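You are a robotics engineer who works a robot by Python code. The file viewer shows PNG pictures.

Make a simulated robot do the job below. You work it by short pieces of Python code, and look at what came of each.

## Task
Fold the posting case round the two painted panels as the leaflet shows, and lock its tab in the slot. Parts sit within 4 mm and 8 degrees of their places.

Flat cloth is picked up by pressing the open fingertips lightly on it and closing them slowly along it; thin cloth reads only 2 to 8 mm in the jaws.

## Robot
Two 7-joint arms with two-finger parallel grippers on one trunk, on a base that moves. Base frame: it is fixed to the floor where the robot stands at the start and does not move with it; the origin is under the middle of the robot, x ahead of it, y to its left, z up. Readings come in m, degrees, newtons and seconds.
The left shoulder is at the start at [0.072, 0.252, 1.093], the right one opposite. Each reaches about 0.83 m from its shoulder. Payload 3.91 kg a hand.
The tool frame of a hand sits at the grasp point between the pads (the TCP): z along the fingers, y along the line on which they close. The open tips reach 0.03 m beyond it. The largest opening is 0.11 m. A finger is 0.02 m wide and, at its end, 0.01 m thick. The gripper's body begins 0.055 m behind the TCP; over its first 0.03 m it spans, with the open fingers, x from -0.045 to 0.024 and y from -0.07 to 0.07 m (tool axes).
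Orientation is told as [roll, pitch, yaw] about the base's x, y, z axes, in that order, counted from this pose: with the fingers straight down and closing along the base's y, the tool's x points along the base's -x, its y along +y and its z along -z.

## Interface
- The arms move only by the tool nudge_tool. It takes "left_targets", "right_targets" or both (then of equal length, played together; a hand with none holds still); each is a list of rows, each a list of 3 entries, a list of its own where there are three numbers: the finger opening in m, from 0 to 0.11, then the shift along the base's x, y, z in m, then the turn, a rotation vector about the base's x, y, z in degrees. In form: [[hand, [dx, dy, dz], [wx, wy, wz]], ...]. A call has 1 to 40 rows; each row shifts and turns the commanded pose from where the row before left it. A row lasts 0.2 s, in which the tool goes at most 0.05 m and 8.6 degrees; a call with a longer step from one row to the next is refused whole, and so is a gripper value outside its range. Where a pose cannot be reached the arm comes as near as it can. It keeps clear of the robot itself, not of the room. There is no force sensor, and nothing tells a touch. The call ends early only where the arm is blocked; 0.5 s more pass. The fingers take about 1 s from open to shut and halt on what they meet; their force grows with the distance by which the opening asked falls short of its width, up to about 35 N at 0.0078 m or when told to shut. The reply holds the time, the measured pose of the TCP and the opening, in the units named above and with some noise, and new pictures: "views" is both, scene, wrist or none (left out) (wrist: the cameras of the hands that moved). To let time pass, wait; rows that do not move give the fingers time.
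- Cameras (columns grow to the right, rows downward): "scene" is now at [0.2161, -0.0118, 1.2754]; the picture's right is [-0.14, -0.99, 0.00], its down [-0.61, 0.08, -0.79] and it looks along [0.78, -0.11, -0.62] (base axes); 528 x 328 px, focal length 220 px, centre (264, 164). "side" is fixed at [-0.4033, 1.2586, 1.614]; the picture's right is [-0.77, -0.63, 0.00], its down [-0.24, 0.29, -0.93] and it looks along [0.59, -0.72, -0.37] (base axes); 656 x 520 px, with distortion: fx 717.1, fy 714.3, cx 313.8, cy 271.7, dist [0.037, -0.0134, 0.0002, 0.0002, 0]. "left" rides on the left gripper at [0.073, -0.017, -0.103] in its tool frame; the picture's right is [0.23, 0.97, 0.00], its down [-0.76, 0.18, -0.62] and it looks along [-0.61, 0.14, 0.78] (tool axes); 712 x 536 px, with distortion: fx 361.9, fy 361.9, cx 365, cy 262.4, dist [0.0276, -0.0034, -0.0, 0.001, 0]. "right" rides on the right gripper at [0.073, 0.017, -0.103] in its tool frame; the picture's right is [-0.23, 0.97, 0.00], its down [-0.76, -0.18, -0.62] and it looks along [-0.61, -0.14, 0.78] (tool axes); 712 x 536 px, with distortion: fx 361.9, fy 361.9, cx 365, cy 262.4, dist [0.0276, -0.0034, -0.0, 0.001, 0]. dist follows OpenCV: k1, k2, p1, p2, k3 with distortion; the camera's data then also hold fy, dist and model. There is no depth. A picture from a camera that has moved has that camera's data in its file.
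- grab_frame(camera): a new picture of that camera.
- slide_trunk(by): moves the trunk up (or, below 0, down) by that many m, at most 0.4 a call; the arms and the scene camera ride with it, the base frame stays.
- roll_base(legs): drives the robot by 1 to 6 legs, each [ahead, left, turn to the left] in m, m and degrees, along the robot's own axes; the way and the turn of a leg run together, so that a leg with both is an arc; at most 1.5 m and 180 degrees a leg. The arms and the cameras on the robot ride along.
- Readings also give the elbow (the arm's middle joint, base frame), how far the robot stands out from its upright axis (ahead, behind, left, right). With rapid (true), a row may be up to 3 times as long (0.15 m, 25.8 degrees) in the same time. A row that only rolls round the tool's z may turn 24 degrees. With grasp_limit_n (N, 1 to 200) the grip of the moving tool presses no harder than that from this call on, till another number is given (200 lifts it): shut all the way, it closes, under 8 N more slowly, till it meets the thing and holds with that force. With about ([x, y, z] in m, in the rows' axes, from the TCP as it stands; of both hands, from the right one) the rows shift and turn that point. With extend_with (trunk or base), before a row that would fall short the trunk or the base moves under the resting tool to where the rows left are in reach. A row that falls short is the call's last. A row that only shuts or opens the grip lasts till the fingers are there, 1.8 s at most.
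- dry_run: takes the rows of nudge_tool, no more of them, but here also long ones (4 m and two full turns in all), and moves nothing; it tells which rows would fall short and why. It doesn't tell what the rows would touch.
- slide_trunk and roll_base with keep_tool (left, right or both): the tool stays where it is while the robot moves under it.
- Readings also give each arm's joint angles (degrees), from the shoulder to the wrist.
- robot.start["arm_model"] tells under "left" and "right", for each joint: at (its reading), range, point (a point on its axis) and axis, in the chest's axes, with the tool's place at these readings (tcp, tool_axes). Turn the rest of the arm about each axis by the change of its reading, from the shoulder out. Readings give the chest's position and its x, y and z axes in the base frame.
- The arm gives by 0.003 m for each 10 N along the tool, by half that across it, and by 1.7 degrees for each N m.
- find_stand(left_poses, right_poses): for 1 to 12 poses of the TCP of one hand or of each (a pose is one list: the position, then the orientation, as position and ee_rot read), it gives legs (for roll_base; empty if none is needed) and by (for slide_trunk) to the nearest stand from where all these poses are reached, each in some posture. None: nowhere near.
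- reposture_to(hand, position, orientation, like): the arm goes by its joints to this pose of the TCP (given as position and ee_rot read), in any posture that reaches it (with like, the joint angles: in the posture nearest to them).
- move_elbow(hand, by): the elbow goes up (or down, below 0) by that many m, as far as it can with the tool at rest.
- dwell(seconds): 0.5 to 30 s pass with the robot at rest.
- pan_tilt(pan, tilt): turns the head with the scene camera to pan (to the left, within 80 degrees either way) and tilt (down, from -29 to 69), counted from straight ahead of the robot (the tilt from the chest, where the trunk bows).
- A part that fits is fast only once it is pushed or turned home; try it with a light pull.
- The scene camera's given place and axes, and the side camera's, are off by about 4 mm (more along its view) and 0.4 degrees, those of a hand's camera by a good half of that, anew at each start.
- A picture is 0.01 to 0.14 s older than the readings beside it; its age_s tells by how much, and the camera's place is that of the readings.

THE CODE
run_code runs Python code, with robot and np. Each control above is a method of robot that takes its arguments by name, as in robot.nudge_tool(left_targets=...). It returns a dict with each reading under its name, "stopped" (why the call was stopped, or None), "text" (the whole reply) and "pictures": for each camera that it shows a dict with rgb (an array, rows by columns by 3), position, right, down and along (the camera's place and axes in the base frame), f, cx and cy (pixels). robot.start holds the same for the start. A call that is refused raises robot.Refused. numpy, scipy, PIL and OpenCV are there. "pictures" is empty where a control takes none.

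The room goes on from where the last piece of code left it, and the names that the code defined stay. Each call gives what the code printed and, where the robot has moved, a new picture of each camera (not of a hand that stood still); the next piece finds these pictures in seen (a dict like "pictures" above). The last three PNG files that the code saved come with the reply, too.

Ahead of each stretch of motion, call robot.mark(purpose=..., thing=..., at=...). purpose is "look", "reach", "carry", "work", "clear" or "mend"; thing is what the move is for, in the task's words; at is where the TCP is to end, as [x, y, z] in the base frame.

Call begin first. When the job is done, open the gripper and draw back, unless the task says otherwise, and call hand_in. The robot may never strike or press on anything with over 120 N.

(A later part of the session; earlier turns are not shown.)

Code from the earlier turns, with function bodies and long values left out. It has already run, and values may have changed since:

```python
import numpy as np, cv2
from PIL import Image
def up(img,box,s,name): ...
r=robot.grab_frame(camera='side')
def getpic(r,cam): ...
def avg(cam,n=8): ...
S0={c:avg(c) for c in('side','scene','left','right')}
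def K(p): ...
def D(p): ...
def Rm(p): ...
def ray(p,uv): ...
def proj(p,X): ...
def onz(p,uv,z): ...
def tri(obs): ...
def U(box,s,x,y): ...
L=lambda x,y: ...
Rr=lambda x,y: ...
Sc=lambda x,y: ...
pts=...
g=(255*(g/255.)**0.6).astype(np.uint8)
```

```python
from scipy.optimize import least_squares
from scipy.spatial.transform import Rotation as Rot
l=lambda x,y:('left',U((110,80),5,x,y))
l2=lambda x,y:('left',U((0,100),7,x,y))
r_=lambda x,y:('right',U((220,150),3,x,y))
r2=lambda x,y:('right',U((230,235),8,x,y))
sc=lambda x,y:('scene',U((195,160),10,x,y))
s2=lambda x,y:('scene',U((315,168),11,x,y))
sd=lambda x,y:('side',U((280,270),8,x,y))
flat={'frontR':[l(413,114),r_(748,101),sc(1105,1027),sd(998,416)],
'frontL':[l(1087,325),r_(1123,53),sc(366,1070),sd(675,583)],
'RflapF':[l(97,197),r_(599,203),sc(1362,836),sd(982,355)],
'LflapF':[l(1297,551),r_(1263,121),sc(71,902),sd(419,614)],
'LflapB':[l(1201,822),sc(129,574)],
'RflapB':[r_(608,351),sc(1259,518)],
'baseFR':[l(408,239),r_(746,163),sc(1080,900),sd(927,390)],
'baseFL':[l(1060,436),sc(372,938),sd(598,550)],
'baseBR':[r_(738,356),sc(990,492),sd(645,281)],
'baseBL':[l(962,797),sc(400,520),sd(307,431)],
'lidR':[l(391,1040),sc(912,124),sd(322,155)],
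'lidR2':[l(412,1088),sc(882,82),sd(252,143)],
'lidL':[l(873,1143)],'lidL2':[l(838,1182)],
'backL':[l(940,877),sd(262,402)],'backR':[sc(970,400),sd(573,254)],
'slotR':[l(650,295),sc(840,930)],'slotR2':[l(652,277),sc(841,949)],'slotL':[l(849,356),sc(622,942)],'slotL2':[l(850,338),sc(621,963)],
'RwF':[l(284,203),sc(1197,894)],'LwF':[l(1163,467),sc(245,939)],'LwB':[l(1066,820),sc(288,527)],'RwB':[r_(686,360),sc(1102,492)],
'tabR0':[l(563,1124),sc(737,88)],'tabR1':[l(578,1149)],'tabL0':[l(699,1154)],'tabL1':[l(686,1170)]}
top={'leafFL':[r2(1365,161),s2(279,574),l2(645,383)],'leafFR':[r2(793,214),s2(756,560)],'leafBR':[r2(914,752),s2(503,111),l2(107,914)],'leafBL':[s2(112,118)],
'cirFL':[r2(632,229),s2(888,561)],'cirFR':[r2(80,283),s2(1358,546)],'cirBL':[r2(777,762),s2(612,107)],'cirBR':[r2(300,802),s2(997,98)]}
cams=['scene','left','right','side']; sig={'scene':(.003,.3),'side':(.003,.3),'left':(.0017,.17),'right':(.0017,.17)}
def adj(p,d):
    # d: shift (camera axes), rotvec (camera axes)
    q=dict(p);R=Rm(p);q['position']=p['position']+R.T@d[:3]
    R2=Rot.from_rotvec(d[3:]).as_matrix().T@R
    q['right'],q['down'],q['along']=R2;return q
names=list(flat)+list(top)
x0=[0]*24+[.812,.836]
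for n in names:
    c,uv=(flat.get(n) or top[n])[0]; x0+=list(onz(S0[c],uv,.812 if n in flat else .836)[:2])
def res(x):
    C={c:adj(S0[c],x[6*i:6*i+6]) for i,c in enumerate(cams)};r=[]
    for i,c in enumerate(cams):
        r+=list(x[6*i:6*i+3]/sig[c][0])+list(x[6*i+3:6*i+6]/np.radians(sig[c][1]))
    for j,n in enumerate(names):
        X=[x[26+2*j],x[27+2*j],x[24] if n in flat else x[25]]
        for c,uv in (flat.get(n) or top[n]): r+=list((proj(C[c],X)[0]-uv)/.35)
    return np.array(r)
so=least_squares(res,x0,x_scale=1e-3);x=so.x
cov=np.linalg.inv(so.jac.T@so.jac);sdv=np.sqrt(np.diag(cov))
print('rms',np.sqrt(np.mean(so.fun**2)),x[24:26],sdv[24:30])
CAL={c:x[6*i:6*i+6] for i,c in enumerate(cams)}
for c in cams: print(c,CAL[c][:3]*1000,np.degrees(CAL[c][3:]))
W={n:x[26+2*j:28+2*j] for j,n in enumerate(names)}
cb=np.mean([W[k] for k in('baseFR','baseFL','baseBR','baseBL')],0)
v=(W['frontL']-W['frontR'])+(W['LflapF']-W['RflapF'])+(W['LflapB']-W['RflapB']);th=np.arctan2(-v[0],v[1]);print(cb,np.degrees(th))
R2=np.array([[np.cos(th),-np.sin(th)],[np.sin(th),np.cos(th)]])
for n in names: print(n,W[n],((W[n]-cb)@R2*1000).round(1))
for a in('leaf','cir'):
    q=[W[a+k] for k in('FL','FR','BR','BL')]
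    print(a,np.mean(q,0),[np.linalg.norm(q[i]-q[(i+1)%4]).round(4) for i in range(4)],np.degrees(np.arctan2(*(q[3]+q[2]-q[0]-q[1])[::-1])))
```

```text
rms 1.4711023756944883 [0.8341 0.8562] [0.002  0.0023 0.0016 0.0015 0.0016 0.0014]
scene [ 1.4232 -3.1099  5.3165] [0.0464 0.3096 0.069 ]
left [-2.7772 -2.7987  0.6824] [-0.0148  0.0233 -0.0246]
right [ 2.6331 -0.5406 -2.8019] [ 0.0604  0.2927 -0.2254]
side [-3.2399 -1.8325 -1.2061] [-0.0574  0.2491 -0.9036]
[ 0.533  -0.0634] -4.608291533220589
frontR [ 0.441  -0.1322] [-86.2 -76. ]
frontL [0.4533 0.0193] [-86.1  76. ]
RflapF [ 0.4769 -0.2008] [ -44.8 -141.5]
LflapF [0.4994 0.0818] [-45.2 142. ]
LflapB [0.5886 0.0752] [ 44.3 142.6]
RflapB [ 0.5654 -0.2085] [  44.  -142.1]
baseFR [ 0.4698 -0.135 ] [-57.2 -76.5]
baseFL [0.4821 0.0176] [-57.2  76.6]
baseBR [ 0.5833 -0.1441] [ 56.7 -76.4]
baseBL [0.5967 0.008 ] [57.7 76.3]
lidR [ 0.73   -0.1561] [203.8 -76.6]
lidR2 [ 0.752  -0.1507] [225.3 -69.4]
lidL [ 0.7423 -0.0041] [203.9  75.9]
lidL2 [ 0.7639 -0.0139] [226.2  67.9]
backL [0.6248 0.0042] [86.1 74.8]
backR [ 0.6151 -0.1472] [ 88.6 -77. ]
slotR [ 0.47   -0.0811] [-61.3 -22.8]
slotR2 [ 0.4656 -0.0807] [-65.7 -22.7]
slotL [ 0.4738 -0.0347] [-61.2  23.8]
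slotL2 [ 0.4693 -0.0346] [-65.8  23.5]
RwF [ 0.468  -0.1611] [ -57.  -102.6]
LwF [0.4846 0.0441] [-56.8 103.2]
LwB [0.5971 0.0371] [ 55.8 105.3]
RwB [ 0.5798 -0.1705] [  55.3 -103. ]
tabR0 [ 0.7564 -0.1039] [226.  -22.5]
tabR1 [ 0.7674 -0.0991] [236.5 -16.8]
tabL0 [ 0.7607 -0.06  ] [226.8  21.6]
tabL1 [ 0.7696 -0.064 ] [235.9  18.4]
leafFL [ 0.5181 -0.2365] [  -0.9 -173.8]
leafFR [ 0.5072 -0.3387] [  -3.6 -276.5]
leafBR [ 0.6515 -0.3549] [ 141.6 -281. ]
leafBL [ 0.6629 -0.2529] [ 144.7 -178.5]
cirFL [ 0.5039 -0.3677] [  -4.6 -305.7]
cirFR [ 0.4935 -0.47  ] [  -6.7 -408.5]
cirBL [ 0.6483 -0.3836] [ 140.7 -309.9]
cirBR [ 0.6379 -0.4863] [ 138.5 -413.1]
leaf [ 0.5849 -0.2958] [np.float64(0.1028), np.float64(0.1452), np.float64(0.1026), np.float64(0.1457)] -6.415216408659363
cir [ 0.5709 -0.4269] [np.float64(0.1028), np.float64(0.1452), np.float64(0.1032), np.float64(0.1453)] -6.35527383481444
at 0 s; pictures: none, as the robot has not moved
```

```python
def report(x):
    C={c:adj(S0[c],x[6*i:6*i+6]) for i,c in enumerate(cams)}
    for j,n in enumerate(names):
        X=[x[26+2*j],x[27+2*j],x[24] if n in flat else x[25]]
        print(n,[(c,(proj(C[c],X)[0]-uv).round(1).tolist()) for c,uv in (flat.get(n) or top[n])])
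report(x)
for n in list(flat)[:12]:
    print(n, tri([(S0[c],uv) for c,uv in flat[n]]))
for c in cams: print(c,S0[c]['position'],S0[c]['right'],S0[c]['down'],S0[c]['along'])
```

```text
frontR [('left', [-0.4, -0.6]), ('right', [0.2, 0.5]), ('scene', [0.1, 0.0]), ('side', [-1.1, 1.3])]
frontL [('left', [-0.2, -0.1]), ('right', [0.2, -0.1]), ('scene', [0.2, -0.0]), ('side', [-0.4, 0.1])]
RflapF [('left', [0.7, 0.4]), ('right', [0.4, 0.1]), ('scene', [-0.5, -0.4]), ('side', [3.6, -3.9])]
LflapF [('left', [-0.1, 0.2]), ('right', [0.1, -0.4]), ('scene', [0.2, 0.0]), ('side', [-0.2, -0.5])]
LflapB [('left', [0.0, -0.1]), ('scene', [-0.0, -0.3])]
RflapB [('right', [-0.2, 0.1]), ('scene', [-0.3, 0.2])]
baseFR [('left', [-0.2, -0.1]), ('right', [-0.3, -0.5]), ('scene', [0.0, -0.1]), ('side', [-1.3, 0.8])]
baseFL [('left', [-0.0, -0.1]), ('scene', [0.1, -0.0]), ('side', [-0.2, 0.2])]
baseBR [('right', [-0.2, 0.0]), ('scene', [0.3, 0.1]), ('side', [-0.4, 0.9])]
baseBL [('left', [0.4, 0.6]), ('scene', [-0.1, -0.3]), ('side', [1.3, -0.2])]
lidR [('left', [-0.2, -0.1]), ('scene', [0.2, 0.2]), ('side', [-0.6, 0.6])]
lidR2 [('left', [0.1, 0.7]), ('scene', [0.0, 0.2]), ('side', [0.7, 0.6])]
lidL [('left', [-0.0, -0.0])]
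lidL2 [('left', [-0.0, -0.0])]
backL [('left', [-0.1, -0.6]), ('side', [-0.9, -0.4])]
backR [('scene', [0.5, 0.1]), ('side', [-0.5, 0.6])]
slotR [('left', [-0.2, -0.0]), ('scene', [-0.3, 0.0])]
slotR2 [('left', [-0.1, -0.0]), ('scene', [-0.2, 0.0])]
slotL [('left', [-0.1, -0.0]), ('scene', [-0.2, -0.0])]
slotL2 [('left', [0.1, -0.1]), ('scene', [0.1, -0.2])]
RwF [('left', [0.1, -0.1]), ('scene', [0.2, -0.3])]
LwF [('left', [0.1, 0.2]), ('scene', [0.3, 0.4])]
LwB [('left', [-0.2, 0.0]), ('scene', [-0.4, 0.1])]
RwB [('right', [-0.4, -0.1]), ('scene', [-0.6, 0.1])]
tabR0 [('left', [-0.1, -0.0]), ('scene', [-0.2, -0.0])]
tabR1 [('left', [-0.0, -0.0])]
tabL0 [('left', [-0.0, -0.0])]
tabL1 [('left', [-0.0, -0.0])]
leafFL [('right', [-0.0, 0.1]), ('scene', [0.2, 0.1]), ('left', [0.1, 0.0])]
leafFR [('right', [0.0, 0.1]), ('scene', [0.0, 0.2])]
leafBR [('right', [-0.2, 0.0]), ('scene', [-0.1, -0.0]), ('left', [0.1, -0.1])]
leafBL [('scene', [-0.0, -0.0])]
cirFL [('right', [0.2, -0.0]), ('scene', [0.3, -0.2])]
cirFR [('right', [0.1, -0.1]), ('scene', [0.1, -0.1])]
cirBL [('right', [-0.0, 0.1]), ('scene', [-0.0, 0.2])]
cirBR [('right', [0.1, 0.1]), ('scene', [0.1, 0.1])]
frontR (array([ 0.4442, -0.1331,  0.8283]), [array([-1.2, -1.3]), array([ 3., -1.]), array([ 1. , -2.7]), array([0.6, 1.5])])
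frontL (array([0.4573, 0.0212, 0.8274]), [array([-0.9, -0.6]), array([ 4.6, -2.3]), array([ 1.7, -3.2]), array([0.6, 1.6])])
RflapF (array([ 0.4906, -0.2074,  0.8111]), [array([4.7, 2.5]), array([-0.9, -0.7]), array([-0.7, -2.5]), array([2.7, 0.5])])
LflapF (array([0.504 , 0.0847, 0.8277]), [array([-0.8, -0.5]), array([ 5.2, -2.6]), array([ 2. , -2.9]), array([0.3, 1.5])])
LflapB (array([0.6084, 0.084 , 0.8059]), [array([ 2. , -1.2]), array([ 1., -1.])])
RflapB (array([ 0.579 , -0.2138,  0.8148]), [array([-0.1, -1.5]), array([-0. , -0.9])])
baseFR (array([ 0.4734, -0.1359,  0.8282]), [array([-1. , -0.9]), array([ 2.5, -1.9]), array([ 1. , -2.6]), array([0.3, 1.2])])
baseFL (array([0.4832, 0.0221, 0.8321]), [array([ 1.5, -1.1]), array([ 0.2, -2.5]), array([1.1, 0.9])])
baseBR (array([ 0.589 , -0.1455,  0.8281]), [array([ 2.5, -0.6]), array([ 1.5, -1.8]), array([0.5, 1.5])])
baseBL (array([0.601 , 0.0123, 0.8296]), [array([ 1.7, -0.1]), array([ 0.3, -2.2]), array([1.5, 1.4])])
lidR (array([ 0.73  , -0.1514,  0.8354]), [array([ 1.3, -0.7]), array([ 0.2, -1.2]), array([0.5, 0.6])])
lidR2 (array([ 0.7562, -0.1475,  0.8323]), [array([1.3, 0.4]), array([ 0.3, -1.3]), array([1. , 1.2])])
scene [ 0.2161 -0.0118  1.2754] [-0.1353 -0.9908  0.    ] [-0.6104  0.0834 -0.7877] [ 0.7804 -0.1066 -0.6161]
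left [0.2889 0.0302 1.259 ] [-0.2283  0.9736 -0.0005] [0.7606 0.1787 0.6242] [ 0.6078  0.1422 -0.7812]
right [ 0.2051 -0.2202  1.2627] [ 0.2267  0.974  -0.0001] [ 0.7616 -0.1771  0.6233] [ 0.607  -0.1414 -0.782 ]
side [-0.4033  1.2586  1.614 ] [-0.7732 -0.6342  0.    ] [-0.2361  0.2878 -0.9281] [ 0.5886 -0.7176 -0.3723]
at 0 s; pictures: none, as the robot has not moved
```

```python
flat['RflapF']=flat['RflapF'][:3]
so=least_squares(res,x0,x_scale=1e-3);x=so.x
cov=np.linalg.inv(so.jac.T@so.jac);sdv=np.sqrt(np.diag(cov))
print('rms',np.sqrt(np.mean(so.fun**2)),x[24:26],sdv[24:30])
CAL={c:x[6*i:6*i+6] for i,c in enumerate(cams)}
for c in cams: print(c,CAL[c][:3]*1000,np.degrees(CAL[c][3:]))
W={n:x[26+2*j:28+2*j] for j,n in enumerate(names)}
cb=np.mean([W[k] for k in('baseFR','baseFL','baseBR','baseBL')],0)
v=(W['frontL']-W['frontR'])+(W['LflapF']-W['RflapF'])+(W['LflapB']-W['RflapB']);th=np.arctan2(-v[0],v[1]);print(cb,np.degrees(th))
R2=np.array([[np.cos(th),-np.sin(th)],[np.sin(th),np.cos(th)]])
for n in names: print(n,W[n],((W[n]-cb)@R2*1000).round(1))
for a in('leaf','cir'):
    q=[W[a+k] for k in('FL','FR','BR','BL')]
    print(a,np.mean(q,0),[np.linalg.norm(q[i]-q[(i+1)%4]).round(4) for i in range(4)],np.degrees(np.arctan2(*(q[3]+q[2]-q[0]-q[1])[::-1])))
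C0={c:adj(S0[c],CAL[c]) for c in cams}; zt=x[24]
print('leaflet BR',tri([(C0['side'],U((95,220),5,1106,678)),(C0['scene'],U((0,120),5,878,660)),(C0['left'],(410,201))]))
print('leaflet BL',onz(C0['side'],U((95,220),5,312,1042),zt),onz(C0['left'],(658,278),zt))
print('foot R',onz(C0['scene'],U((0,120),5,978,352),zt),'foot L',onz(C0['side'],U((95,220),5,66,852),zt))
BR=onz(C0['side'],U((95,220),5,1106,678),zt);BL=onz(C0['side'],U((95,220),5,312,1042),zt)
e=(BL-BR)/np.linalg.norm(BL-BR)
for nm,uv,B in(('TR',(880,56),BR),('TL',(44,300),BL)):
    d=ray(C0['side'],U((95,220),5,*uv));o=C0['side']['position'];t=((B-o)@e)/(d@e);print(nm,o+t*d)
print('corner',onz(C0['scene'],(405,154),zt),'edge',onz(C0['scene'],(264,309),zt),onz(C0['scene'],(500,305),zt),onz(C0['right'],(138,151),zt),onz(C0['right'],(700,91),zt),'wall',onz(C0['scene'],(480,236),zt),onz(C0['scene'],(200,155),zt))
```

```text
rms 0.6779739590989511 [0.825  0.8476] [0.0021 0.0023 0.0016 0.0015 0.0017 0.0014]
scene [-0.1043 -3.5393  4.8071] [-0.0026  0.3501  0.1772]
left [-1.0328 -1.0129  1.5572] [0.0024 0.0302 0.1293]
right [ 0.6766 -0.5695 -2.8921] [ 0.1001  0.1984 -0.1316]
side [ 0.627   0.2318 -0.5582] [-0.1849 -0.0319 -0.0158]
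[ 0.5394 -0.0628] -4.791591645583629
frontR [ 0.4454 -0.1328] [-87.9 -77.6]
frontL [0.4583 0.0218] [-87.9  77.5]
RflapF [ 0.4813 -0.2038] [ -46.1 -145.4]
LflapF [0.5054 0.0854] [-46.3 144.8]
LflapB [0.5965 0.0786] [ 45.1 145.6]
RflapB [ 0.572  -0.2111] [  44.9 -145.1]
baseFR [ 0.4748 -0.1357] [-58.3 -78.1]
baseFL [0.4877 0.02  ] [-58.4  78.1]
baseBR [ 0.5907 -0.1451] [ 57.9 -77.7]
baseBL [0.6045 0.0097] [58.8 77.7]
lidR [ 0.7399 -0.1579] [207.7 -78. ]
lidR2 [ 0.7623 -0.1524] [229.6 -70.7]
lidL [ 0.7533 -0.0029] [208.1  77.5]
lidL2 [ 0.7753 -0.0129] [230.9  69.4]
backL [0.6332 0.0057] [87.7 76.1]
backR [ 0.6228 -0.1476] [ 90.1 -77.6]
slotR [ 0.4749 -0.081 ] [-62.7 -23.5]
slotR2 [ 0.4705 -0.0805] [-67.2 -23.5]
slotL [ 0.479  -0.0336] [-62.7  24.1]
slotL2 [ 0.4744 -0.0335] [-67.3  23.8]
RwF [ 0.4726 -0.1626] [ -58.2 -105.1]
LwF [0.4902 0.0469] [-58.2 105.2]
LwB [0.6051 0.0395] [ 56.9 107.4]
RwB [ 0.5868 -0.1724] [  56.4 -105.2]
tabR0 [ 0.7673 -0.1048] [230.5 -22.8]
tabR1 [ 0.7785 -0.0999] [241.3 -17. ]
tabL0 [ 0.7719 -0.06  ] [231.4  22.2]
tabL1 [ 0.7809 -0.0641] [240.7  18.9]
leafFL [ 0.5236 -0.2397] [  -1.  -177.6]
leafFR [ 0.5123 -0.3439] [  -3.5 -282.4]
leafBR [ 0.6594 -0.3606] [ 144.4 -286.7]
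leafBL [ 0.6713 -0.2565] [ 147.6 -182.1]
cirFL [ 0.5089 -0.3735] [  -4.5 -312.1]
cirFR [ 0.4981 -0.4778] [  -6.6 -417. ]
cirBL [ 0.6561 -0.3899] [ 143.6 -316.2]
cirBR [ 0.6452 -0.4947] [ 141.5 -421.6]
leaf [ 0.5916 -0.3002] [np.float64(0.1048), np.float64(0.148), np.float64(0.1047), np.float64(0.1486)] -6.496865890395447
cir [ 0.5771 -0.434 ] [np.float64(0.1049), np.float64(0.1481), np.float64(0.1053), np.float64(0.1482)] -6.457913127247557
leaflet BR (array([0.5079, 0.1426, 0.8257]), [array([-0.5, -0.4]), array([0.1, 0.4]), array([-0. , -0.4])])
leaflet BL [0.5588 0.5553 0.825 ] [0.5528 0.5592 0.825 ]
foot R [0.699  0.1192 0.825 ] foot L [0.7462 0.5314 0.825 ]
TR [0.6554 0.1235 1.0875]
TL [0.7071 0.5366 1.0862]
corner [ 0.7785 -0.5967  0.825 ] edge [ 0.3714 -0.0345  0.825 ] [ 0.3167 -0.4628  0.825 ] [ 0.3096 -0.5306  0.825 ] [0.3902 0.1187 0.825 ] wall [ 0.449  -0.5579  0.825 ] [0.8739 0.1202 0.825 ]
at 0 s; pictures: none, as the robot has not moved
```

```python
print('wall foot',onz(C0['right'],(249,2),0),onz(C0['right'],(263,62),0))
print('wall junction',onz(C0['right'],(127,153),zt),onz(C0['right'],(180,256),zt),onz(C0['right'],(138,151),zt),onz(C0['right'],(187,250),zt))
R0=np.diag([-1.,1,-1])
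def RPY(r,p,y): return Rot.from_euler('xyz',[r,p,y],degrees=True).as_matrix()@R0
def rpy(R): return Rot.from_matrix(R@R0.T).as_euler('xyz',degrees=True)
def rv(v): return Rot.from_rotvec(np.radians(v)).as_matrix()
st=robot.start
CMD={h:dict(p=np.array(st[h+'_position'],float),R=RPY(0,0,0),w=0.11) for h in('left','right')}
LAST=st
from scipy.interpolate import PchipInterpolator
def path(h,wps,n=None,v=0.045,wv=7.8,ease=True):
    """wps: list of (p,R,w); smooth curve through them; returns list of absolute poses"""
    c=CMD[h];P=[c['p']];Rs=[c['R']];Ws=[c['w']]
    for p,R,w in wps:
        P.append(np.array(p,float) if p is not None else P[-1]);Rs.append(R if R is not None else Rs[-1]);Ws.append(w if w is not None else Ws[-1])
    rvs=[Rot.from_matrix(Rs[i+1]@Rs[i].T).as_rotvec() for i in range(len(wps))]
    d=[max(np.linalg.norm(P[i+1]-P[i])/v,np.degrees(np.linalg.norm(rvs[i]))/wv,abs(Ws[i+1]-Ws[i])/0.02,1e-3) for i in range(len(wps))]
    s=np.r_[0,np.cumsum(d)];f=PchipInterpolator(s,np.array(P)) if len(wps)>1 else (lambda t:P[0]+(P[1]-P[0])*t/s[-1])
    m=n or int(np.ceil(s[-1]+(1.5 if ease else 0)))
    while True:
        k=np.ones(m)
        if ease and m>=4: k[0]=.55;k[-1]=.35;k[-2]=.8
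        ts=np.cumsum(k)/k.sum()*s[-1];out=[]
        for t in ts:
            i=min(np.searchsorted(s,t-1e-12)-1,len(wps)-1);i=max(i,0);a=min((t-s[i])/d[i],1)
            out.append((np.array(f(min(t,s[-1]))),Rot.from_rotvec(rvs[i]*a).as_matrix()@Rs[i],Ws[i]+a*(Ws[i+1]-Ws[i])))
        rw=rows(h,out)
        if max(np.linalg.norm(r[1]) for r in rw)<0.0495 and max(np.linalg.norm(r[2]) for r in rw)<8.5: return out
        m+=1
def rows(h,poses):
    p,R=CMD[h]['p'],CMD[h]['R'];o=[]
    for q,Q,w in poses:
        o.append([float(np.clip(w,0,.11)),[float(a) for a in q-p],[float(a) for a in np.degrees(Rot.from_matrix(Q@R.T).as_rotvec())]]);p,R=q,Q
    return o
def pack(left,right):
    n=max(len(left or []),len(right or []));kw={}
    for h,ps in(('left',left),('right',right)):
        if ps: kw[h+'_targets']=rows(h,list(ps)+[ps[-1]]*(n-len(ps)))
    return kw
def dry(left=None,right=None):
    r=robot.dry_run(**pack(left,right));print(r['text']);return r
def go(left=None,right=None,**k):
    global LAST
    r=robot.nudge_tool(**pack(left,right),**k);LAST=r
    for h,ps in(('left',left),('right',right)):
        if ps:
            CMD[h]=dict(p=ps[-1][0].copy(),R=ps[-1][1].copy(),w=ps[-1][2])
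            e=np.array(r[h+'_position'])-CMD[h]['p'];er=np.degrees(Rot.from_matrix(RPY(*r[h+'_ee_rot'])@CMD[h]['R'].T).as_rotvec())
            print(h,r[h+'_position'],r[h+'_ee_rot'],'w',r[h+'_width'],'err mm',(e*1000).round(1),'deg',er.round(1),'elbow',r[h+'_elbow'],'q',r[h+'_joint angles'])
    print('t',r['time_s'],'stopped',r['stopped'],'out',r['stands out'],'chest',r['chest position'])
    if r['stopped']: print(r['text'])
    return r
pr=path('right',[([0.575,-0.298,0.97],RPY(0,0,-6.5),.11)])
pl=path('left',[([0.53,0.36,1.10],RPY(0,-10,0),.11)])
r=dry(pl,pr);print(r.keys())
```

```text
wall foot [ 0.1977 -0.5516  0.    ] [ 0.3442 -0.5723  0.    ]
wall junction [ 0.309  -0.5452  0.825 ] [ 0.4685 -0.5678  0.825 ] [ 0.3096 -0.5306  0.825 ] [ 0.4606 -0.5516  0.825 ]
every row is in reach
dict_keys(['stopped', 'text', 'every row is in reach', 'pictures'])
at 0 s; pictures: scene, side
```

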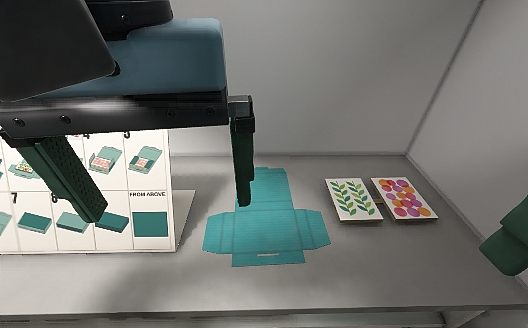

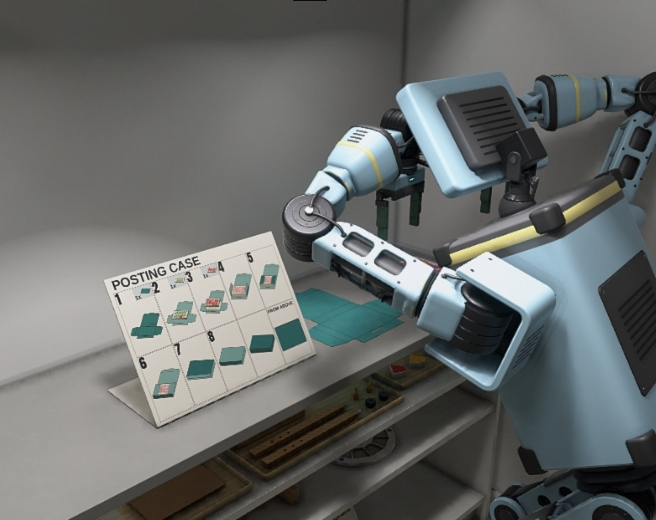

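```python
AM=robot.start['arm_model']
def fk(h,q,rd=None):
    rd=rd or LAST;m=AM[h];R=np.eye(3);t=np.zeros(3);pts=[];axs=[]
    for i in range(7):
        a=np.array(m['axis'][i]);a/=np.linalg.norm(a);p=np.array(m['point'][i])
        pts.append(R@p+t);axs.append(R@a)
        Q=Rot.from_rotvec(a*np.radians(q[i]-m['at'][i])).as_matrix()
        t=R@(p-Q@p)+t;R=R@Q
    Cx=np.array(rd['chest axes']).T;c=np.array(rd['chest position'])
    u,s_,vt=np.linalg.svd(np.array(m['tool_axes']).T)
    return Cx@(R@m['tcp']+t)+c,Cx@R@(u@vt),np.array(pts)@Cx.T+c,np.array(axs)@Cx.T
def ik(h,p,R,q0,it=60,rd=None):
    q=np.array(q0,float);rg=np.array(AM[h]['range'])
    for k in range(it):
        P,Q,pts,axs=fk(h,q,rd)
        e=np.r_[p-P,0.3*Rot.from_matrix(R@Q.T).as_rotvec()]
        if np.linalg.norm(e)<2e-4:break
        J=np.vstack([np.cross(axs,P-pts).T,0.3*axs.T]);free=np.ones(7,bool)
        for _ in range(3):
            Jf=J*free;dq=np.degrees(Jf.T@np.linalg.solve(Jf@Jf.T+1e-4*np.eye(6),e));dq*=min(1,10/np.abs(dq).max())
            bad=((q+dq<rg[:,0])|(q+dq>rg[:,1]))&free
            if not bad.any():break
            free&=~bad
        q=np.clip(q+dq,rg[:,0],rg[:,1])
    return q,np.linalg.norm(e)
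def sim(h,poses,q=None,every=2):
    q=LAST[h+'_joint angles'] if q is None else q
    for i,(p,R,w) in enumerate(poses):
        q,e=ik(h,p,R,q)
        if i%every==0 or i==len(poses)-1 or e>1e-3: print(i,p.round(3),q.round(0),'e%.4f'%e,'elbow',fk(h,q)[2][3].round(3))
    return q
for h in('left','right'):
    P,Q,pts,_=fk(h,st[h+'_joint angles']);print(P,rpy(Q));print(pts)
qr=sim('right',pr);ql=sim('left',pl)
for yaw in(85,-95):
    print(yaw)
    pp=path('right',[([0.575,-0.298,0.97],RPY(0,0,-6.5),.11),([0.592,-0.3,0.865],None,None),([0.58,-0.25,0.93],None,None),([0.539,-0.063,0.92],RPY(0,0,yaw),None),([0.539,-0.063,0.858],None,None)])
    sim('right',pp,every=4);dry(None,pp)
```

```text
[0.3629 0.0469 1.1557] [ 0.0023 -0.037   0.0001]
[[0.0724 0.1819 1.0923]
 [0.0724 0.2519 1.0923]
 [0.1639 0.28   1.1207]
 [0.3804 0.3199 1.2026]
 [0.3933 0.2335 1.2568]
 [0.3628 0.0469 1.3457]
 [0.3628 0.047  1.2907]]
[ 0.2791 -0.2367  1.1597] [-0.0974 -0.0132  0.0575]
[[ 0.0724 -0.1821  1.0923]
 [ 0.0724 -0.2521  1.0923]
 [ 0.0547 -0.308   1.173 ]
 [ 0.0381 -0.4275  1.3747]
 [ 0.1229 -0.3705  1.3851]
 [ 0.2791 -0.2363  1.3497]
 [ 0.2791 -0.2364  1.2947]]
0 [ 0.298 -0.24   1.149] [  39.  146.   26.  128.  -26.   78. -140.] e0.0000 elbow [ 0.055 -0.425  1.378]
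2 [ 0.366 -0.254  1.105] [  26.  147.   24.  123.  -34.   71. -140.] e0.0000 elbow [ 0.122 -0.425  1.374]
4 [ 0.434 -0.268  1.061] [  12.  147.   24.  115.  -41.   66. -140.] e0.0000 elbow [ 0.188 -0.424  1.354]
6 [ 0.502 -0.283  1.017] [  -3.  147.   27.  103.  -46.   65. -142.] e0.0000 elbow [ 0.25  -0.422  1.319]
8 [ 0.563 -0.296  0.978] [ -17.  147.   34.   89.  -51.   67. -144.] e0.0000 elbow [ 0.3   -0.419  1.271]
9 [ 0.575 -0.298  0.97 ] [ -20.  147.   36.   86.  -52.   68. -144.] e0.0000 elbow [ 0.309 -0.419  1.259]
0 [0.373 0.067 1.152] [137.  20. -63. 107. -63. 115. -84.] e0.0000 elbow [0.376 0.341 1.2  ]
2 [0.411 0.139 1.14 ] [136.  33. -66. 109. -67. 115. -96.] e0.0000 elbow [0.353 0.408 1.187]
4 [0.45  0.211 1.127] [ 135.   43.  -68.  108.  -73.  115. -110.] e0.0000 elbow [0.323 0.459 1.169]
6 [0.489 0.283 1.114] [ 132.   51.  -68.  103.  -81.  114. -125.] e0.0000 elbow [0.297 0.493 1.15 ]
8 [0.523 0.347 1.102] [ 130.   56.  -68.   96.  -88.  111. -139.] e0.0000 elbow [0.278 0.511 1.138]
9 [0.53 0.36 1.1 ] [ 130.   56.  -69.   94.  -89.  111. -142.] e0.0000 elbow [0.275 0.514 1.137]
85
0 [ 0.307 -0.242  1.157] [  38.  147.   26.  126.  -26.   79. -141.] e0.0000 elbow [ 0.059 -0.424  1.379]
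4 [ 0.468 -0.277  1.096] [   9.  147.   28.  104.  -40.   74. -145.] e0.0000 elbow [ 0.203 -0.422  1.349]
8 [ 0.562 -0.296  0.999] [ -15.  147.   34.   88.  -50.   70. -145.] e0.0000 elbow [ 0.294 -0.419  1.278]
12 [ 0.592 -0.3    0.865] [ -34.  147.   39.   82.  -60.   60. -143.] e0.0000 elbow [ 0.344 -0.418  1.195]
16 [ 0.573 -0.218  0.93 ] [ -36.  147.   58.   88.  -68.   73. -139.] e0.0000 elbow [ 0.346 -0.412  1.198]
19 [ 0.561 -0.164  0.929] [ -57.  147.   91.   90.  -88.   92. -147.] e0.0028 elbow [ 0.367 -0.408  1.106]
20 [ 0.557 -0.147  0.929] [ -60.  147.   94.   91.  -90.   94. -150.] e0.0189 elbow [ 0.368 -0.408  1.096]
21 [ 0.553 -0.13   0.928] [ -60.  147.   94.   92.  -90.   93. -154.] e0.0326 elbow [ 0.368 -0.408  1.095]
22 [ 0.55  -0.115  0.928] [ -60.  147.   94.   93.  -90.   92. -158.] e0.0458 elbow [ 0.368 -0.408  1.095]
23 [ 0.547 -0.102  0.927] [ -60.  147.   94.   94.  -90.   92. -162.] e0.0580 elbow [ 0.368 -0.408  1.094]
24 [ 0.545 -0.09   0.926] [ -60.  147.   94.   95.  -90.   91. -167.] e0.0690 elbow [ 0.368 -0.408  1.094]
25 [ 0.543 -0.08   0.925] [ -60.  147.   94.   98.  -91.   91. -167.] e0.0865 elbow [ 0.368 -0.408  1.093]
26 [ 0.541 -0.072  0.924] [ -60.  147.   94.  100.  -93.   92. -167.] e0.1073 elbow [ 0.368 -0.408  1.092]
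27 [ 0.54  -0.066  0.922] [ -60.  147.   94.  102.  -94.   91. -167.] e0.1256 elbow [ 0.368 -0.408  1.091]
28 [ 0.539 -0.063  0.921] [ -61.  147.   94.  109.  -98.   90. -167.] e0.1277 elbow [ 0.368 -0.408  1.088]
29 [ 0.539 -0.063  0.91 ] [ -46.  147.   74.  115.  -93.   72. -167.] e0.1240 elbow [ 0.361 -0.409  1.153]
30 [ 0.539 -0.063  0.874] [ -51.  147.   74.  114.  -98.   72. -167.] e0.1234 elbow [ 0.365 -0.409  1.128]
31 [ 0.539 -0.063  0.858] [ -54.  147.   74.  114. -101.   71. -167.] e0.1222 elbow [ 0.366 -0.409  1.116]
right hand would fall short: row 20, 21, 22, 23, 24, 25, 26, 27, 28, 30 (row 20: joint 2 at its end (1 is at the shoulder); short by 0.006 m and 2.0 degrees; another posture of the arm reaches the last pose; with extend_with the robot looks for a place from which the rows are in reach)
-95
0 [ 0.307 -0.242  1.157] [  38.  147.   26.  126.  -26.   79. -141.] e0.0000 elbow [ 0.06  -0.424  1.379]
4 [ 0.47  -0.277  1.094] [   8.  147.   28.  104.  -40.   74. -145.] e0.0000 elbow [ 0.205 -0.422  1.348]
8 [ 0.564 -0.296  0.995] [ -15.  147.   35.   88.  -50.   69. -145.] e0.0000 elbow [ 0.296 -0.419  1.276]
12 [ 0.592 -0.299  0.867] [ -34.  147.   39.   82.  -60.   60. -143.] e0.0002 elbow [ 0.343 -0.418  1.197]
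16 [ 0.571 -0.212  0.93 ] [ -37.  147.   60.   88.  -70.   74. -113.] e0.0001 elbow [ 0.348 -0.412  1.193]
19 [ 0.559 -0.155  0.929] [-59. 147.  94.  91. -90.  94. -82.] e0.0119 elbow [ 0.368 -0.408  1.096]
20 [ 0.555 -0.138  0.929] [-59. 147.  94.  92. -90.  93. -72.] e0.0265 elbow [ 0.368 -0.408  1.096]
21 [ 0.551 -0.121  0.928] [-59. 147.  94.  93. -90.  92. -63.] e0.0406 elbow [ 0.368 -0.408  1.096]
22 [ 0.548 -0.106  0.927] [-60. 147.  94.  94. -90.  92. -54.] e0.0538 elbow [ 0.368 -0.408  1.095]
23 [ 0.545 -0.093  0.926] [-60. 147.  94.  95. -90.  91. -45.] e0.0658 elbow [ 0.368 -0.408  1.095]
24 [ 0.543 -0.082  0.925] [-60. 147.  94.  96. -90.  91. -37.] e0.0761 elbow [ 0.368 -0.408  1.094]
25 [ 0.541 -0.073  0.924] [-60. 147.  94.  96. -90.  90. -29.] e0.0844 elbow [ 0.368 -0.408  1.093]
26 [ 0.54  -0.067  0.923] [-60. 147.  94.  96. -90.  90. -22.] e0.0902 elbow [ 0.368 -0.408  1.092]
27 [ 0.539 -0.063  0.921] [-60. 147.  94.  97. -91.  90. -15.] e0.0933 elbow [ 0.368 -0.408  1.091]
28 [ 0.539 -0.063  0.91 ] [-62. 147.  94.  97. -92.  90. -11.] e0.0939 elbow [ 0.368 -0.408  1.084]
29 [ 0.539 -0.063  0.874] [-59. 147.  84. 102. -91.  78. -16.] e0.0663 elbow [ 0.368 -0.408  1.095]
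30 [ 0.539 -0.063  0.858] [-59. 147.  82. 102. -91.  76. -16.] e0.0678 elbow [ 0.368 -0.409  1.094]
right hand would fall short: row 20, 21, 22, 23, 24, 25, 26, 27, 28 (row 20: joint 2 at its end (1 is at the shoulder); short by 0.014 m and 4.0 degrees; another posture of the arm reaches the last pose; with extend_with the robot looks for a place from which the rows are in reach)
at 0 s; pictures: scene, side
```

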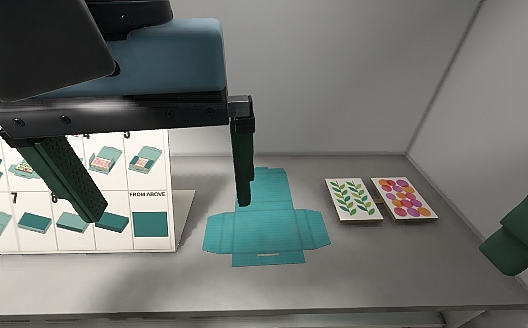

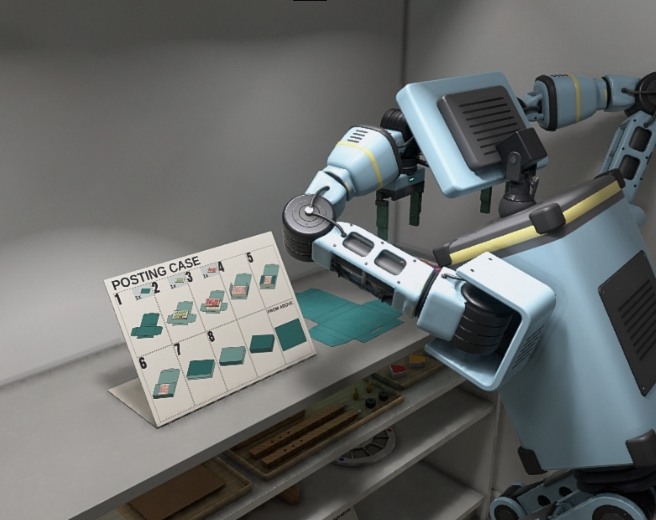

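```python
def rd_at(bx,by,hd,rd=None):
    Rz=rv([0,0,hd]);c=np.array(st['chest position']);A=np.array(st['chest axes'])
    return {'chest position':Rz@c+[bx,by,0],'chest axes':(Rz@A.T).T}
def wallclear(p): return (p[1]-(-0.545-0.125*(p[0]-0.309)))*0.992
rng=np.random.default_rng(0)
def sols(h,p,R,rd,n=30,branch=None):
    rg=np.array(AM[h]['range']);out=[]
    for k in range(n):
        q0=rng.uniform(rg[:,0],rg[:,1])*.8
        if branch=='n': q0[1]=rng.uniform(0,70)
        if branch=='f': q0[1]=rng.uniform(110,140)
        q,e=ik(h,np.array(p),R,q0,it=40,rd=rd)
        if e<1e-3:
            m=np.minimum(q-rg[:,0],rg[:,1]-q).min();el=fk(h,q,rd)[2][3]
            out.append((m,q,el))
    return out
keysR={'leaf':([.592,-.3,.865],RPY(0,0,-6.5)),'cir':([.577,-.434,.865],RPY(0,0,-6.5)),'pl+':([.539,-.063,.858],RPY(0,0,85)),'pl-':([.539,-.063,.858],RPY(0,0,-95)),'flap':([.528,-.205,.855],RPY(0,0,85)),'front':([.44,-.055,.855],RPY(0,0,-5)),'tab':([.775,-.082,.855],RPY(0,-15,-5))}
import time;t0=time.time()
for b in[(0,0,0),(0.05,0.08,-5)]:
    rd=rd_at(*b);print(b)
    for k,(p,R) in keysR.items():
        so_=sols('right',p,R,rd,24)
        for br in'nf':
            s_=[s for s in so_ if (s[1][1]<90)==(br=='n') and wallclear(s[2])>0.09]
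            if s_:
                m,q,el=max(s_,key=lambda s:s[0]);print(' ',k,br,round(m),q.round(0),el.round(2))
print(time.time()-t0)
print(robot.find_stand(right_poses=[list(p)+list(rpy(R)) for p,R in keysR.values()],left_poses=[[.55,.08,.855,0,0,85],[.54,-.063,.88,0,0,0]])['text'])
```

```text
(0, 0, 0)
  leaf n 16 [ 100.   42.  -65.   82. -106.   99. -138.] [ 0.33 -0.45  1.01]
  leaf f 1 [-35. 146.  41.  82. 119. -61.  38.] [ 0.34 -0.42  1.19]
  cir n 8 [104. -15.  70.  77. 109. 101. 129.] [ 0.39 -0.19  1.01]
  cir f 1 [-25. 146.  12.  77. 142. -52.  10.] [ 0.32 -0.43  1.23]
  pl+ n 36 [ 124.   19. -103.   87.   94.  -79.  -17.] [ 0.4  -0.33  1.11]
  pl- n 31 [118.  19. -95.  87. -92.  84. -17.] [ 0.4  -0.33  1.08]
code9:21: RuntimeWarning: divide by zero encountered in scalar divide
  Jf=J*free;dq=np.degrees(Jf.T@np.linalg.solve(Jf@Jf.T+1e-4*np.eye(6),e));dq*=min(1,10/np.abs(dq).max())
  flap n 28 [114.  41. -89.  99.  85. -87. -27.] [ 0.34 -0.45  1.06]
  flap f 7 [-54. 140.  74.  99. -88.  77. 153.] [ 0.34 -0.44  1.11]
  front n 26 [ 141.   16. -121.  109.  102.  -60.   89.] [ 0.38 -0.32  1.19]
(0.05, 0.08, -5)
  leaf n 31 [120.  50. -96.  86.  90. -84.  38.] [ 0.32 -0.43  1.09]
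  leaf f 1 [-28. 146.  28.  86. 126. -54.  28.] [ 0.34 -0.37  1.22]
  cir n 15 [134.  -8. 119.  76.  69.  69. 122.] [ 0.43 -0.18  1.16]
  cir f 11 [-28. 136.  24.  76. 127. -59.   9.] [ 0.3  -0.42  1.2 ]
  pl+ n 24 [111.  28. -86. 101.  82. -91. -18.] [ 0.39 -0.33  1.05]
  pl- n 20 [ 107.   28.  -80.  101. -101.   95.  -19.] [ 0.39 -0.33  1.02]
  flap n 28 [114.  49. -90. 107.  85. -87. -33.] [ 0.32 -0.43  1.07]
  flap f 14 [-52. 132.  72. 107. -89.  77. 148.] [ 0.32 -0.43  1.11]
  front n 22 [ 128.   31. -108.  122.  -91.   75.  -90.] [ 0.39 -0.35  1.13]
  tab n 20 [ 112.   -1.  -74.   27. -115.   76. -152.] [ 0.43 -0.17  1.05]
14.09575366973877
legs: [[0.075, 0.0, 0.0]]
by: 0.0
at 0 s; pictures: scene, side
```

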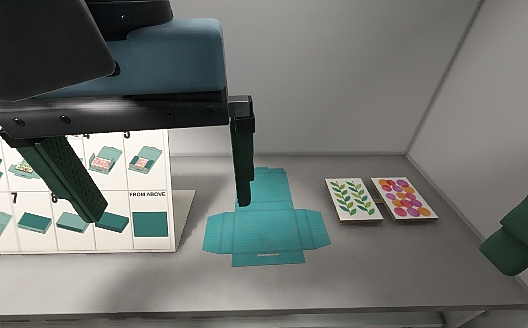

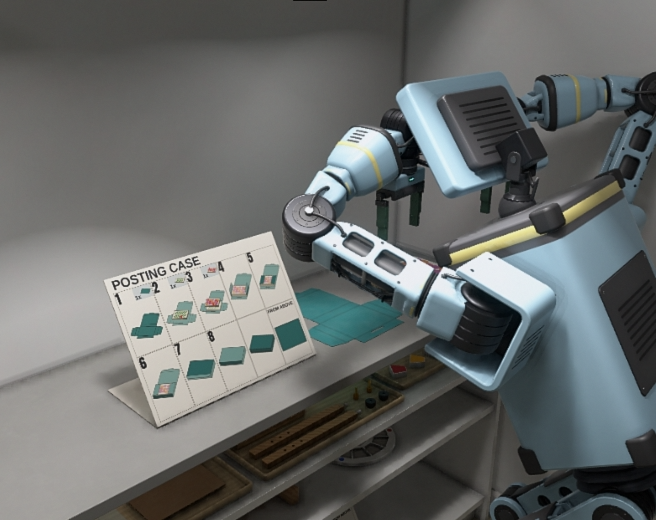

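```python
g=S0['side']['rgb']; g=(255*(g/255.)**0.65).astype(np.uint8).copy()
s=4;box=(400,300,656,520)
im=cv2.resize(g[box[1]:box[3],box[0]:box[2]],None,fx=s,fy=s,interpolation=cv2.INTER_CUBIC)
def draw(im,p,box,s,Ps,col,closed=False,th=1):
    uv=(proj(p,Ps)+.5-np.array(box[:2]))*s-.5
    cv2.polylines(im,[np.round(uv*16).astype(np.int32)],closed,col,th,cv2.LINE_AA,4)
for z,col in((0.2,(255,0,0)),(0.3,(0,255,0)),(0.4,(0,0,255))):
    draw(im,C0['side'],box,s,[[.3,.28,z],[.3,-.28,z],[-.3,-.28,z],[-.3,.28,z]],col,True)
Image.fromarray(im).save('a.png')
g=S0['right']['rgb']; g=(255*(g/255.)**0.6).astype(np.uint8)
up(g,(100,0,712,200),2.4,'b.png')
for z in(0,.05,.1): print(z,onz(C0['right'],(284,58),z),onz(C0['right'],(700,10),z))
```

```text
0 [ 0.3482 -0.5054  0.    ] [0.508  0.6796 0.    ]
0.05 [ 0.3424 -0.4941  0.05  ] [0.496  0.6441 0.05  ]
0.1 [ 0.3367 -0.4828  0.1   ] [0.4839 0.6086 0.1   ]
at 0 s; pictures: a.png, b.png
```

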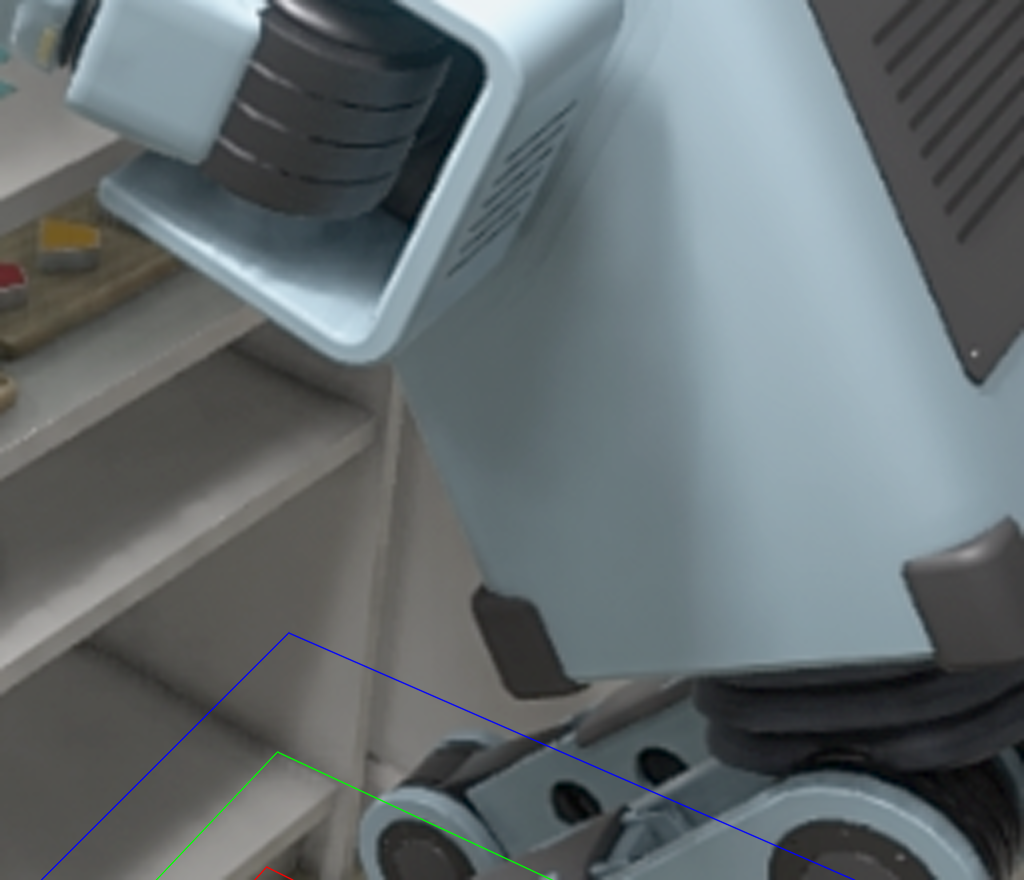

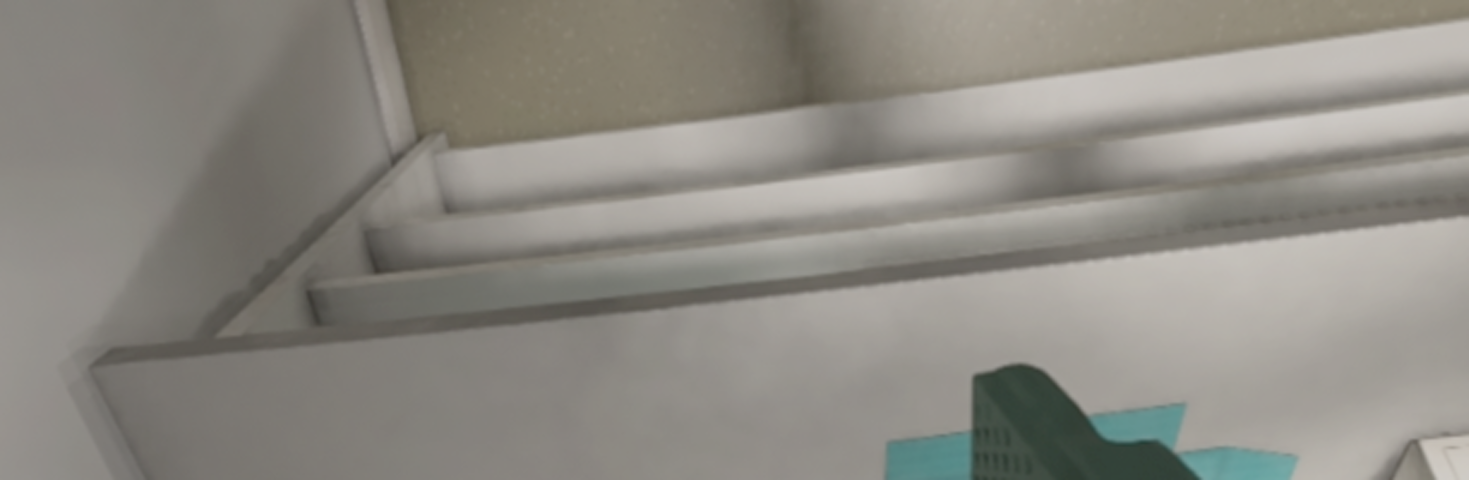

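```python
import warnings;warnings.filterwarnings('ignore')
def poses_between(a,b,n):
    v=Rot.from_matrix(b[1]@a[1].T).as_rotvec()
    return [(np.array(a[0])+(np.array(b[0])-a[0])*t,Rot.from_rotvec(v*t).as_matrix()@a[1]) for t in np.linspace(0,1,n+1)[1:]]
def chain(h,q,keys,rd,n=8,verbose=True):
    worst=999
    for a,b in zip(keys[:-1],keys[1:]):
        em=0
        for p,R in poses_between(a,b,n):
            q,e=ik(h,p,R,q,rd=rd);em=max(em,e);worst=min(worst,wallclear(fk(h,q,rd)[2][3]))
        if verbose: print('  ',np.round(b[0],3),rpy(b[1]).round(0),q.round(0),'e%.4f'%em,fk(h,q,rd)[2][3].round(2))
    print('  wall',round(worst,3));return q
rd=rd_at(0.07,0.195,-6)
pre=([0.575,-0.298,0.98],RPY(0,0,-6.5))
q0=np.array(st['right_joint angles'])
for like in([115,55,-95,85,-90,85,-140],[115,55,-95,85,90,-85,40],[105,65,-85,85,-90,85,-140]):
    q1,e=ik('right',np.array(pre[0]),pre[1],like,rd=rd);print(q1.round(0),e)
    for t in np.linspace(0,1,9):
        P,Q,pts,_=fk('right',q0+(q1-q0)*t,rd);print('    ',P.round(2),'z',Q[:,2].round(2),'el',pts[3].round(2),round(min(wallclear(p) for p in list(pts)+[P]),3))
    for yaw in(85,-95):
        chain('right',q1,[pre,keysR['leaf'],([.539,-.063,.92],RPY(0,0,yaw)),([.539,-.063,.858],RPY(0,0,yaw)),([.577,-.434,.95],RPY(0,0,-6.5)),keysR['cir']],rd)
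```

```text
[ 129.   60.  -90.   82.  -87.   99. -157.] 3.5884026103863134e-05
     [ 0.32 -0.07  1.16] z [ 0. -0. -1.] el [ 0.06 -0.23  1.37] 0.278
     [ 0.34 -0.15  1.19] z [ 0.17  0.12 -0.98] el [ 0.02 -0.29  1.33] 0.223
     [ 0.35 -0.23  1.19] z [ 0.29  0.22 -0.93] el [ 0.01 -0.33  1.26] 0.177
     [ 0.36 -0.29  1.15] z [ 0.34  0.3  -0.89] el [ 0.02 -0.36  1.2 ] 0.142
     [ 0.39 -0.33  1.1 ] z [ 0.33  0.37 -0.87] el [ 0.05 -0.39  1.15] 0.113
     [ 0.44 -0.34  1.05] z [ 0.27  0.39 -0.88] el [ 0.1  -0.4   1.11] 0.107
     [ 0.49 -0.33  1.01] z [ 0.17  0.36 -0.92] el [ 0.16 -0.39  1.09] 0.122
     [ 0.53 -0.31  0.98] z [ 0.07  0.23 -0.97] el [ 0.22 -0.38  1.1 ] 0.152
     [ 0.57 -0.3   0.98] z [-0. -0. -1.] el [ 0.28 -0.36  1.12] 0.184
   [ 0.592 -0.3    0.865] [ 0.  0. -7.] [ 118.   58.  -93.   79.  -90.   85. -159.] e0.0000 [ 0.29 -0.35  1.08]
   [ 0.539 -0.063  0.92 ] [ 0.  0. 85.] [ 159.   29. -139.  128.  -95.   51. -170.] e0.1144 [ 0.35 -0.23  1.26]
   [ 0.539 -0.063  0.858] [ 0.  0. 85.] [ 150.   29. -139.  124. -101.   51. -170.] e0.1121 [ 0.37 -0.24  1.22]
   [ 0.577 -0.434  0.95 ] [ 0.  0. -7.] [ 127.   65.  -92.   69.  -91.   93. -170.] e0.0933 [ 0.25 -0.37  1.11]
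   [ 0.577 -0.434  0.865] [ 0.  0. -7.] [ 117.   64.  -92.   69.  -93.   84. -170.] e0.0383 [ 0.26 -0.37  1.08]
  wall 0.164
   [ 0.592 -0.3    0.865] [ 0.  0. -7.] [ 118.   58.  -93.   79.  -90.   85. -159.] e0.0000 [ 0.29 -0.35  1.08]
   [ 0.539 -0.063  0.92 ] [  0.   0. -95.] [124.  45. -91. 108. -87.  90. -28.] e0.0002 [ 0.35 -0.3   1.11]
   [ 0.539 -0.063  0.858] [  0.   0. -95.] [118.  45. -94. 108. -94.  85. -28.] e0.0001 [ 0.35 -0.3   1.08]
   [ 0.577 -0.434  0.95 ] [ 0.  0. -7.] [ 133.   64. -102.   68.  -87.   91. -172.] e0.0345 [ 0.26 -0.36  1.12]
   [ 0.577 -0.434  0.865] [ 0.  0. -7.] [ 123.   64. -102.   67.  -88.   81. -172.] e0.0341 [ 0.26 -0.37  1.1 ]
  wall 0.171
[129.  60. -90.  82.  93. -99.  23.] 3.575719397895238e-05
     [ 0.32 -0.07  1.16] z [ 0. -0. -1.] el [ 0.06 -0.23  1.37] 0.278
     [ 0.38 -0.06  1.24] z [ 0.39  0.57 -0.73] el [ 0.02 -0.29  1.33] 0.223
     [ 0.43 -0.14  1.34] z [ 0.72  0.68 -0.13] el [ 0.01 -0.33  1.26] 0.177
     [ 0.47 -0.28  1.38] z [0.88 0.35 0.31] el [ 0.02 -0.36  1.2 ] 0.142
     [ 0.51 -0.42  1.33] z [ 0.95 -0.1   0.31] el [ 0.05 -0.39  1.15] 0.113
     [ 0.56 -0.47  1.2 ] z [ 0.94 -0.33 -0.06] el [ 0.1  -0.4   1.11] 0.101
     [ 0.61 -0.44  1.08] z [ 0.81 -0.26 -0.53] el [ 0.16 -0.39  1.09] 0.122
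     [ 0.61 -0.37  1.  ] z [ 0.47 -0.08 -0.88] el [ 0.22 -0.38  1.1 ] 0.152
     [ 0.57 -0.3   0.98] z [ 0. -0. -1.] el [ 0.28 -0.36  1.12] 0.184
   [ 0.592 -0.3    0.865] [ 0.  0. -7.] [118.  58. -93.  79.  90. -85.  21.] e0.0000 [ 0.29 -0.35  1.08]
   [ 0.539 -0.063  0.92 ] [ 0.  0. 85.] [123.  45. -91. 108.  92. -91. -28.] e0.0000 [ 0.35 -0.3   1.11]
   [ 0.539 -0.063  0.858] [ 0.  0. 85.] [118.  45. -94. 108.  86. -85. -28.] e0.0001 [ 0.35 -0.3   1.08]
   [ 0.577 -0.434  0.95 ] [ 0.  0. -7.] [126.  59. -91.  56.  90. -95.  -3.] e0.0001 [ 0.28 -0.35  1.11]
   [ 0.577 -0.434  0.865] [ 0.  0. -7.] [117.  60. -92.  56.  91. -85.  -3.] e0.0001 [ 0.28 -0.35  1.08]
  wall 0.173
   [ 0.592 -0.3    0.865] [ 0.  0. -7.] [118.  58. -93.  79.  90. -85.  21.] e0.0000 [ 0.29 -0.35  1.08]
   [ 0.539 -0.063  0.92 ] [  0.   0. -95.] [124.  45. -91. 108.  93. -90. 152.] e0.0002 [ 0.35 -0.3   1.11]
   [ 0.539 -0.063  0.858] [  0.   0. -95.] [118.  45. -94. 108.  86. -85. 152.] e0.0001 [ 0.35 -0.3   1.08]
   [ 0.577 -0.434  0.95 ] [ 0.  0. -7.] [127.  59. -92.  56.  91. -95.  -3.] e0.0001 [ 0.28 -0.35  1.11]
   [ 0.577 -0.434  0.865] [ 0.  0. -7.] [118.  60. -93.  56.  92. -85.  -3.] e0.0001 [ 0.28 -0.35  1.08]
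  wall 0.173
[ 122.   60.  -79.   82.  -91.  102. -157.] 0.00014003909897784505
     [ 0.32 -0.07  1.16] z [ 0. -0. -1.] el [ 0.06 -0.23  1.37] 0.278
     [ 0.34 -0.15  1.19] z [ 0.17  0.1  -0.98] el [ 0.03 -0.29  1.33] 0.223
     [ 0.35 -0.23  1.19] z [ 0.28  0.19 -0.94] el [ 0.01 -0.33  1.27] 0.178
     [ 0.37 -0.29  1.16] z [ 0.33  0.26 -0.91] el [ 0.02 -0.36  1.21] 0.145
     [ 0.39 -0.33  1.11] z [ 0.33  0.32 -0.89] el [ 0.05 -0.39  1.15] 0.115
     [ 0.43 -0.34  1.06] z [ 0.27  0.35 -0.9 ] el [ 0.1  -0.4   1.11] 0.108
     [ 0.48 -0.34  1.01] z [ 0.17  0.32 -0.93] el [ 0.16 -0.39  1.09] 0.121
     [ 0.53 -0.32  0.98] z [ 0.07  0.2  -0.98] el [ 0.22 -0.38  1.09] 0.152
     [ 0.57 -0.3   0.98] z [-0. -0. -1.] el [ 0.28 -0.35  1.1 ] 0.185
   [ 0.592 -0.3    0.865] [ 0.  0. -7.] [ 111.   58.  -83.   79.  -95.   89. -159.] e0.0000 [ 0.29 -0.35  1.06]
   [ 0.539 -0.063  0.92 ] [ 0.  0. 85.] [ 159.   28. -140.  128.  -95.   50. -171.] e0.1139 [ 0.35 -0.23  1.27]
   [ 0.539 -0.063  0.858] [ 0.  0. 85.] [ 150.   29. -140.  124. -101.   50. -171.] e0.1116 [ 0.37 -0.23  1.22]
   [ 0.577 -0.434  0.95 ] [ 0.  0. -7.] [ 128.   64.  -93.   69.  -91.   93. -171.] e0.1053 [ 0.25 -0.37  1.11]
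   [ 0.577 -0.434  0.865] [ 0.  0. -7.] [ 118.   64.  -93.   69.  -92.   83. -171.] e0.0376 [ 0.26 -0.37  1.08]
  wall 0.164
   [ 0.592 -0.3    0.865] [ 0.  0. -7.] [ 111.   58.  -83.   79.  -95.   89. -159.] e0.0000 [ 0.29 -0.35  1.06]
   [ 0.539 -0.063  0.92 ] [  0.   0. -95.] [115.  45. -80. 108. -92.  97. -28.] e0.0002 [ 0.35 -0.3   1.07]
   [ 0.539 -0.063  0.858] [  0.   0. -95.] [109.  45. -83. 108. -98.  91. -29.] e0.0001 [ 0.34 -0.3   1.05]
   [ 0.577 -0.434  0.95 ] [ 0.  0. -7.] [ 131.   64.  -98.   68.  -89.   92. -172.] e0.0342 [ 0.26 -0.37  1.12]
   [ 0.577 -0.434  0.865] [ 0.  0. -7.] [ 122.   64. -100.   67.  -89.   81. -172.] e0.0337 [ 0.26 -0.37  1.09]
  wall 0.171
at 0 s; pictures: none, as the robot has not moved
```

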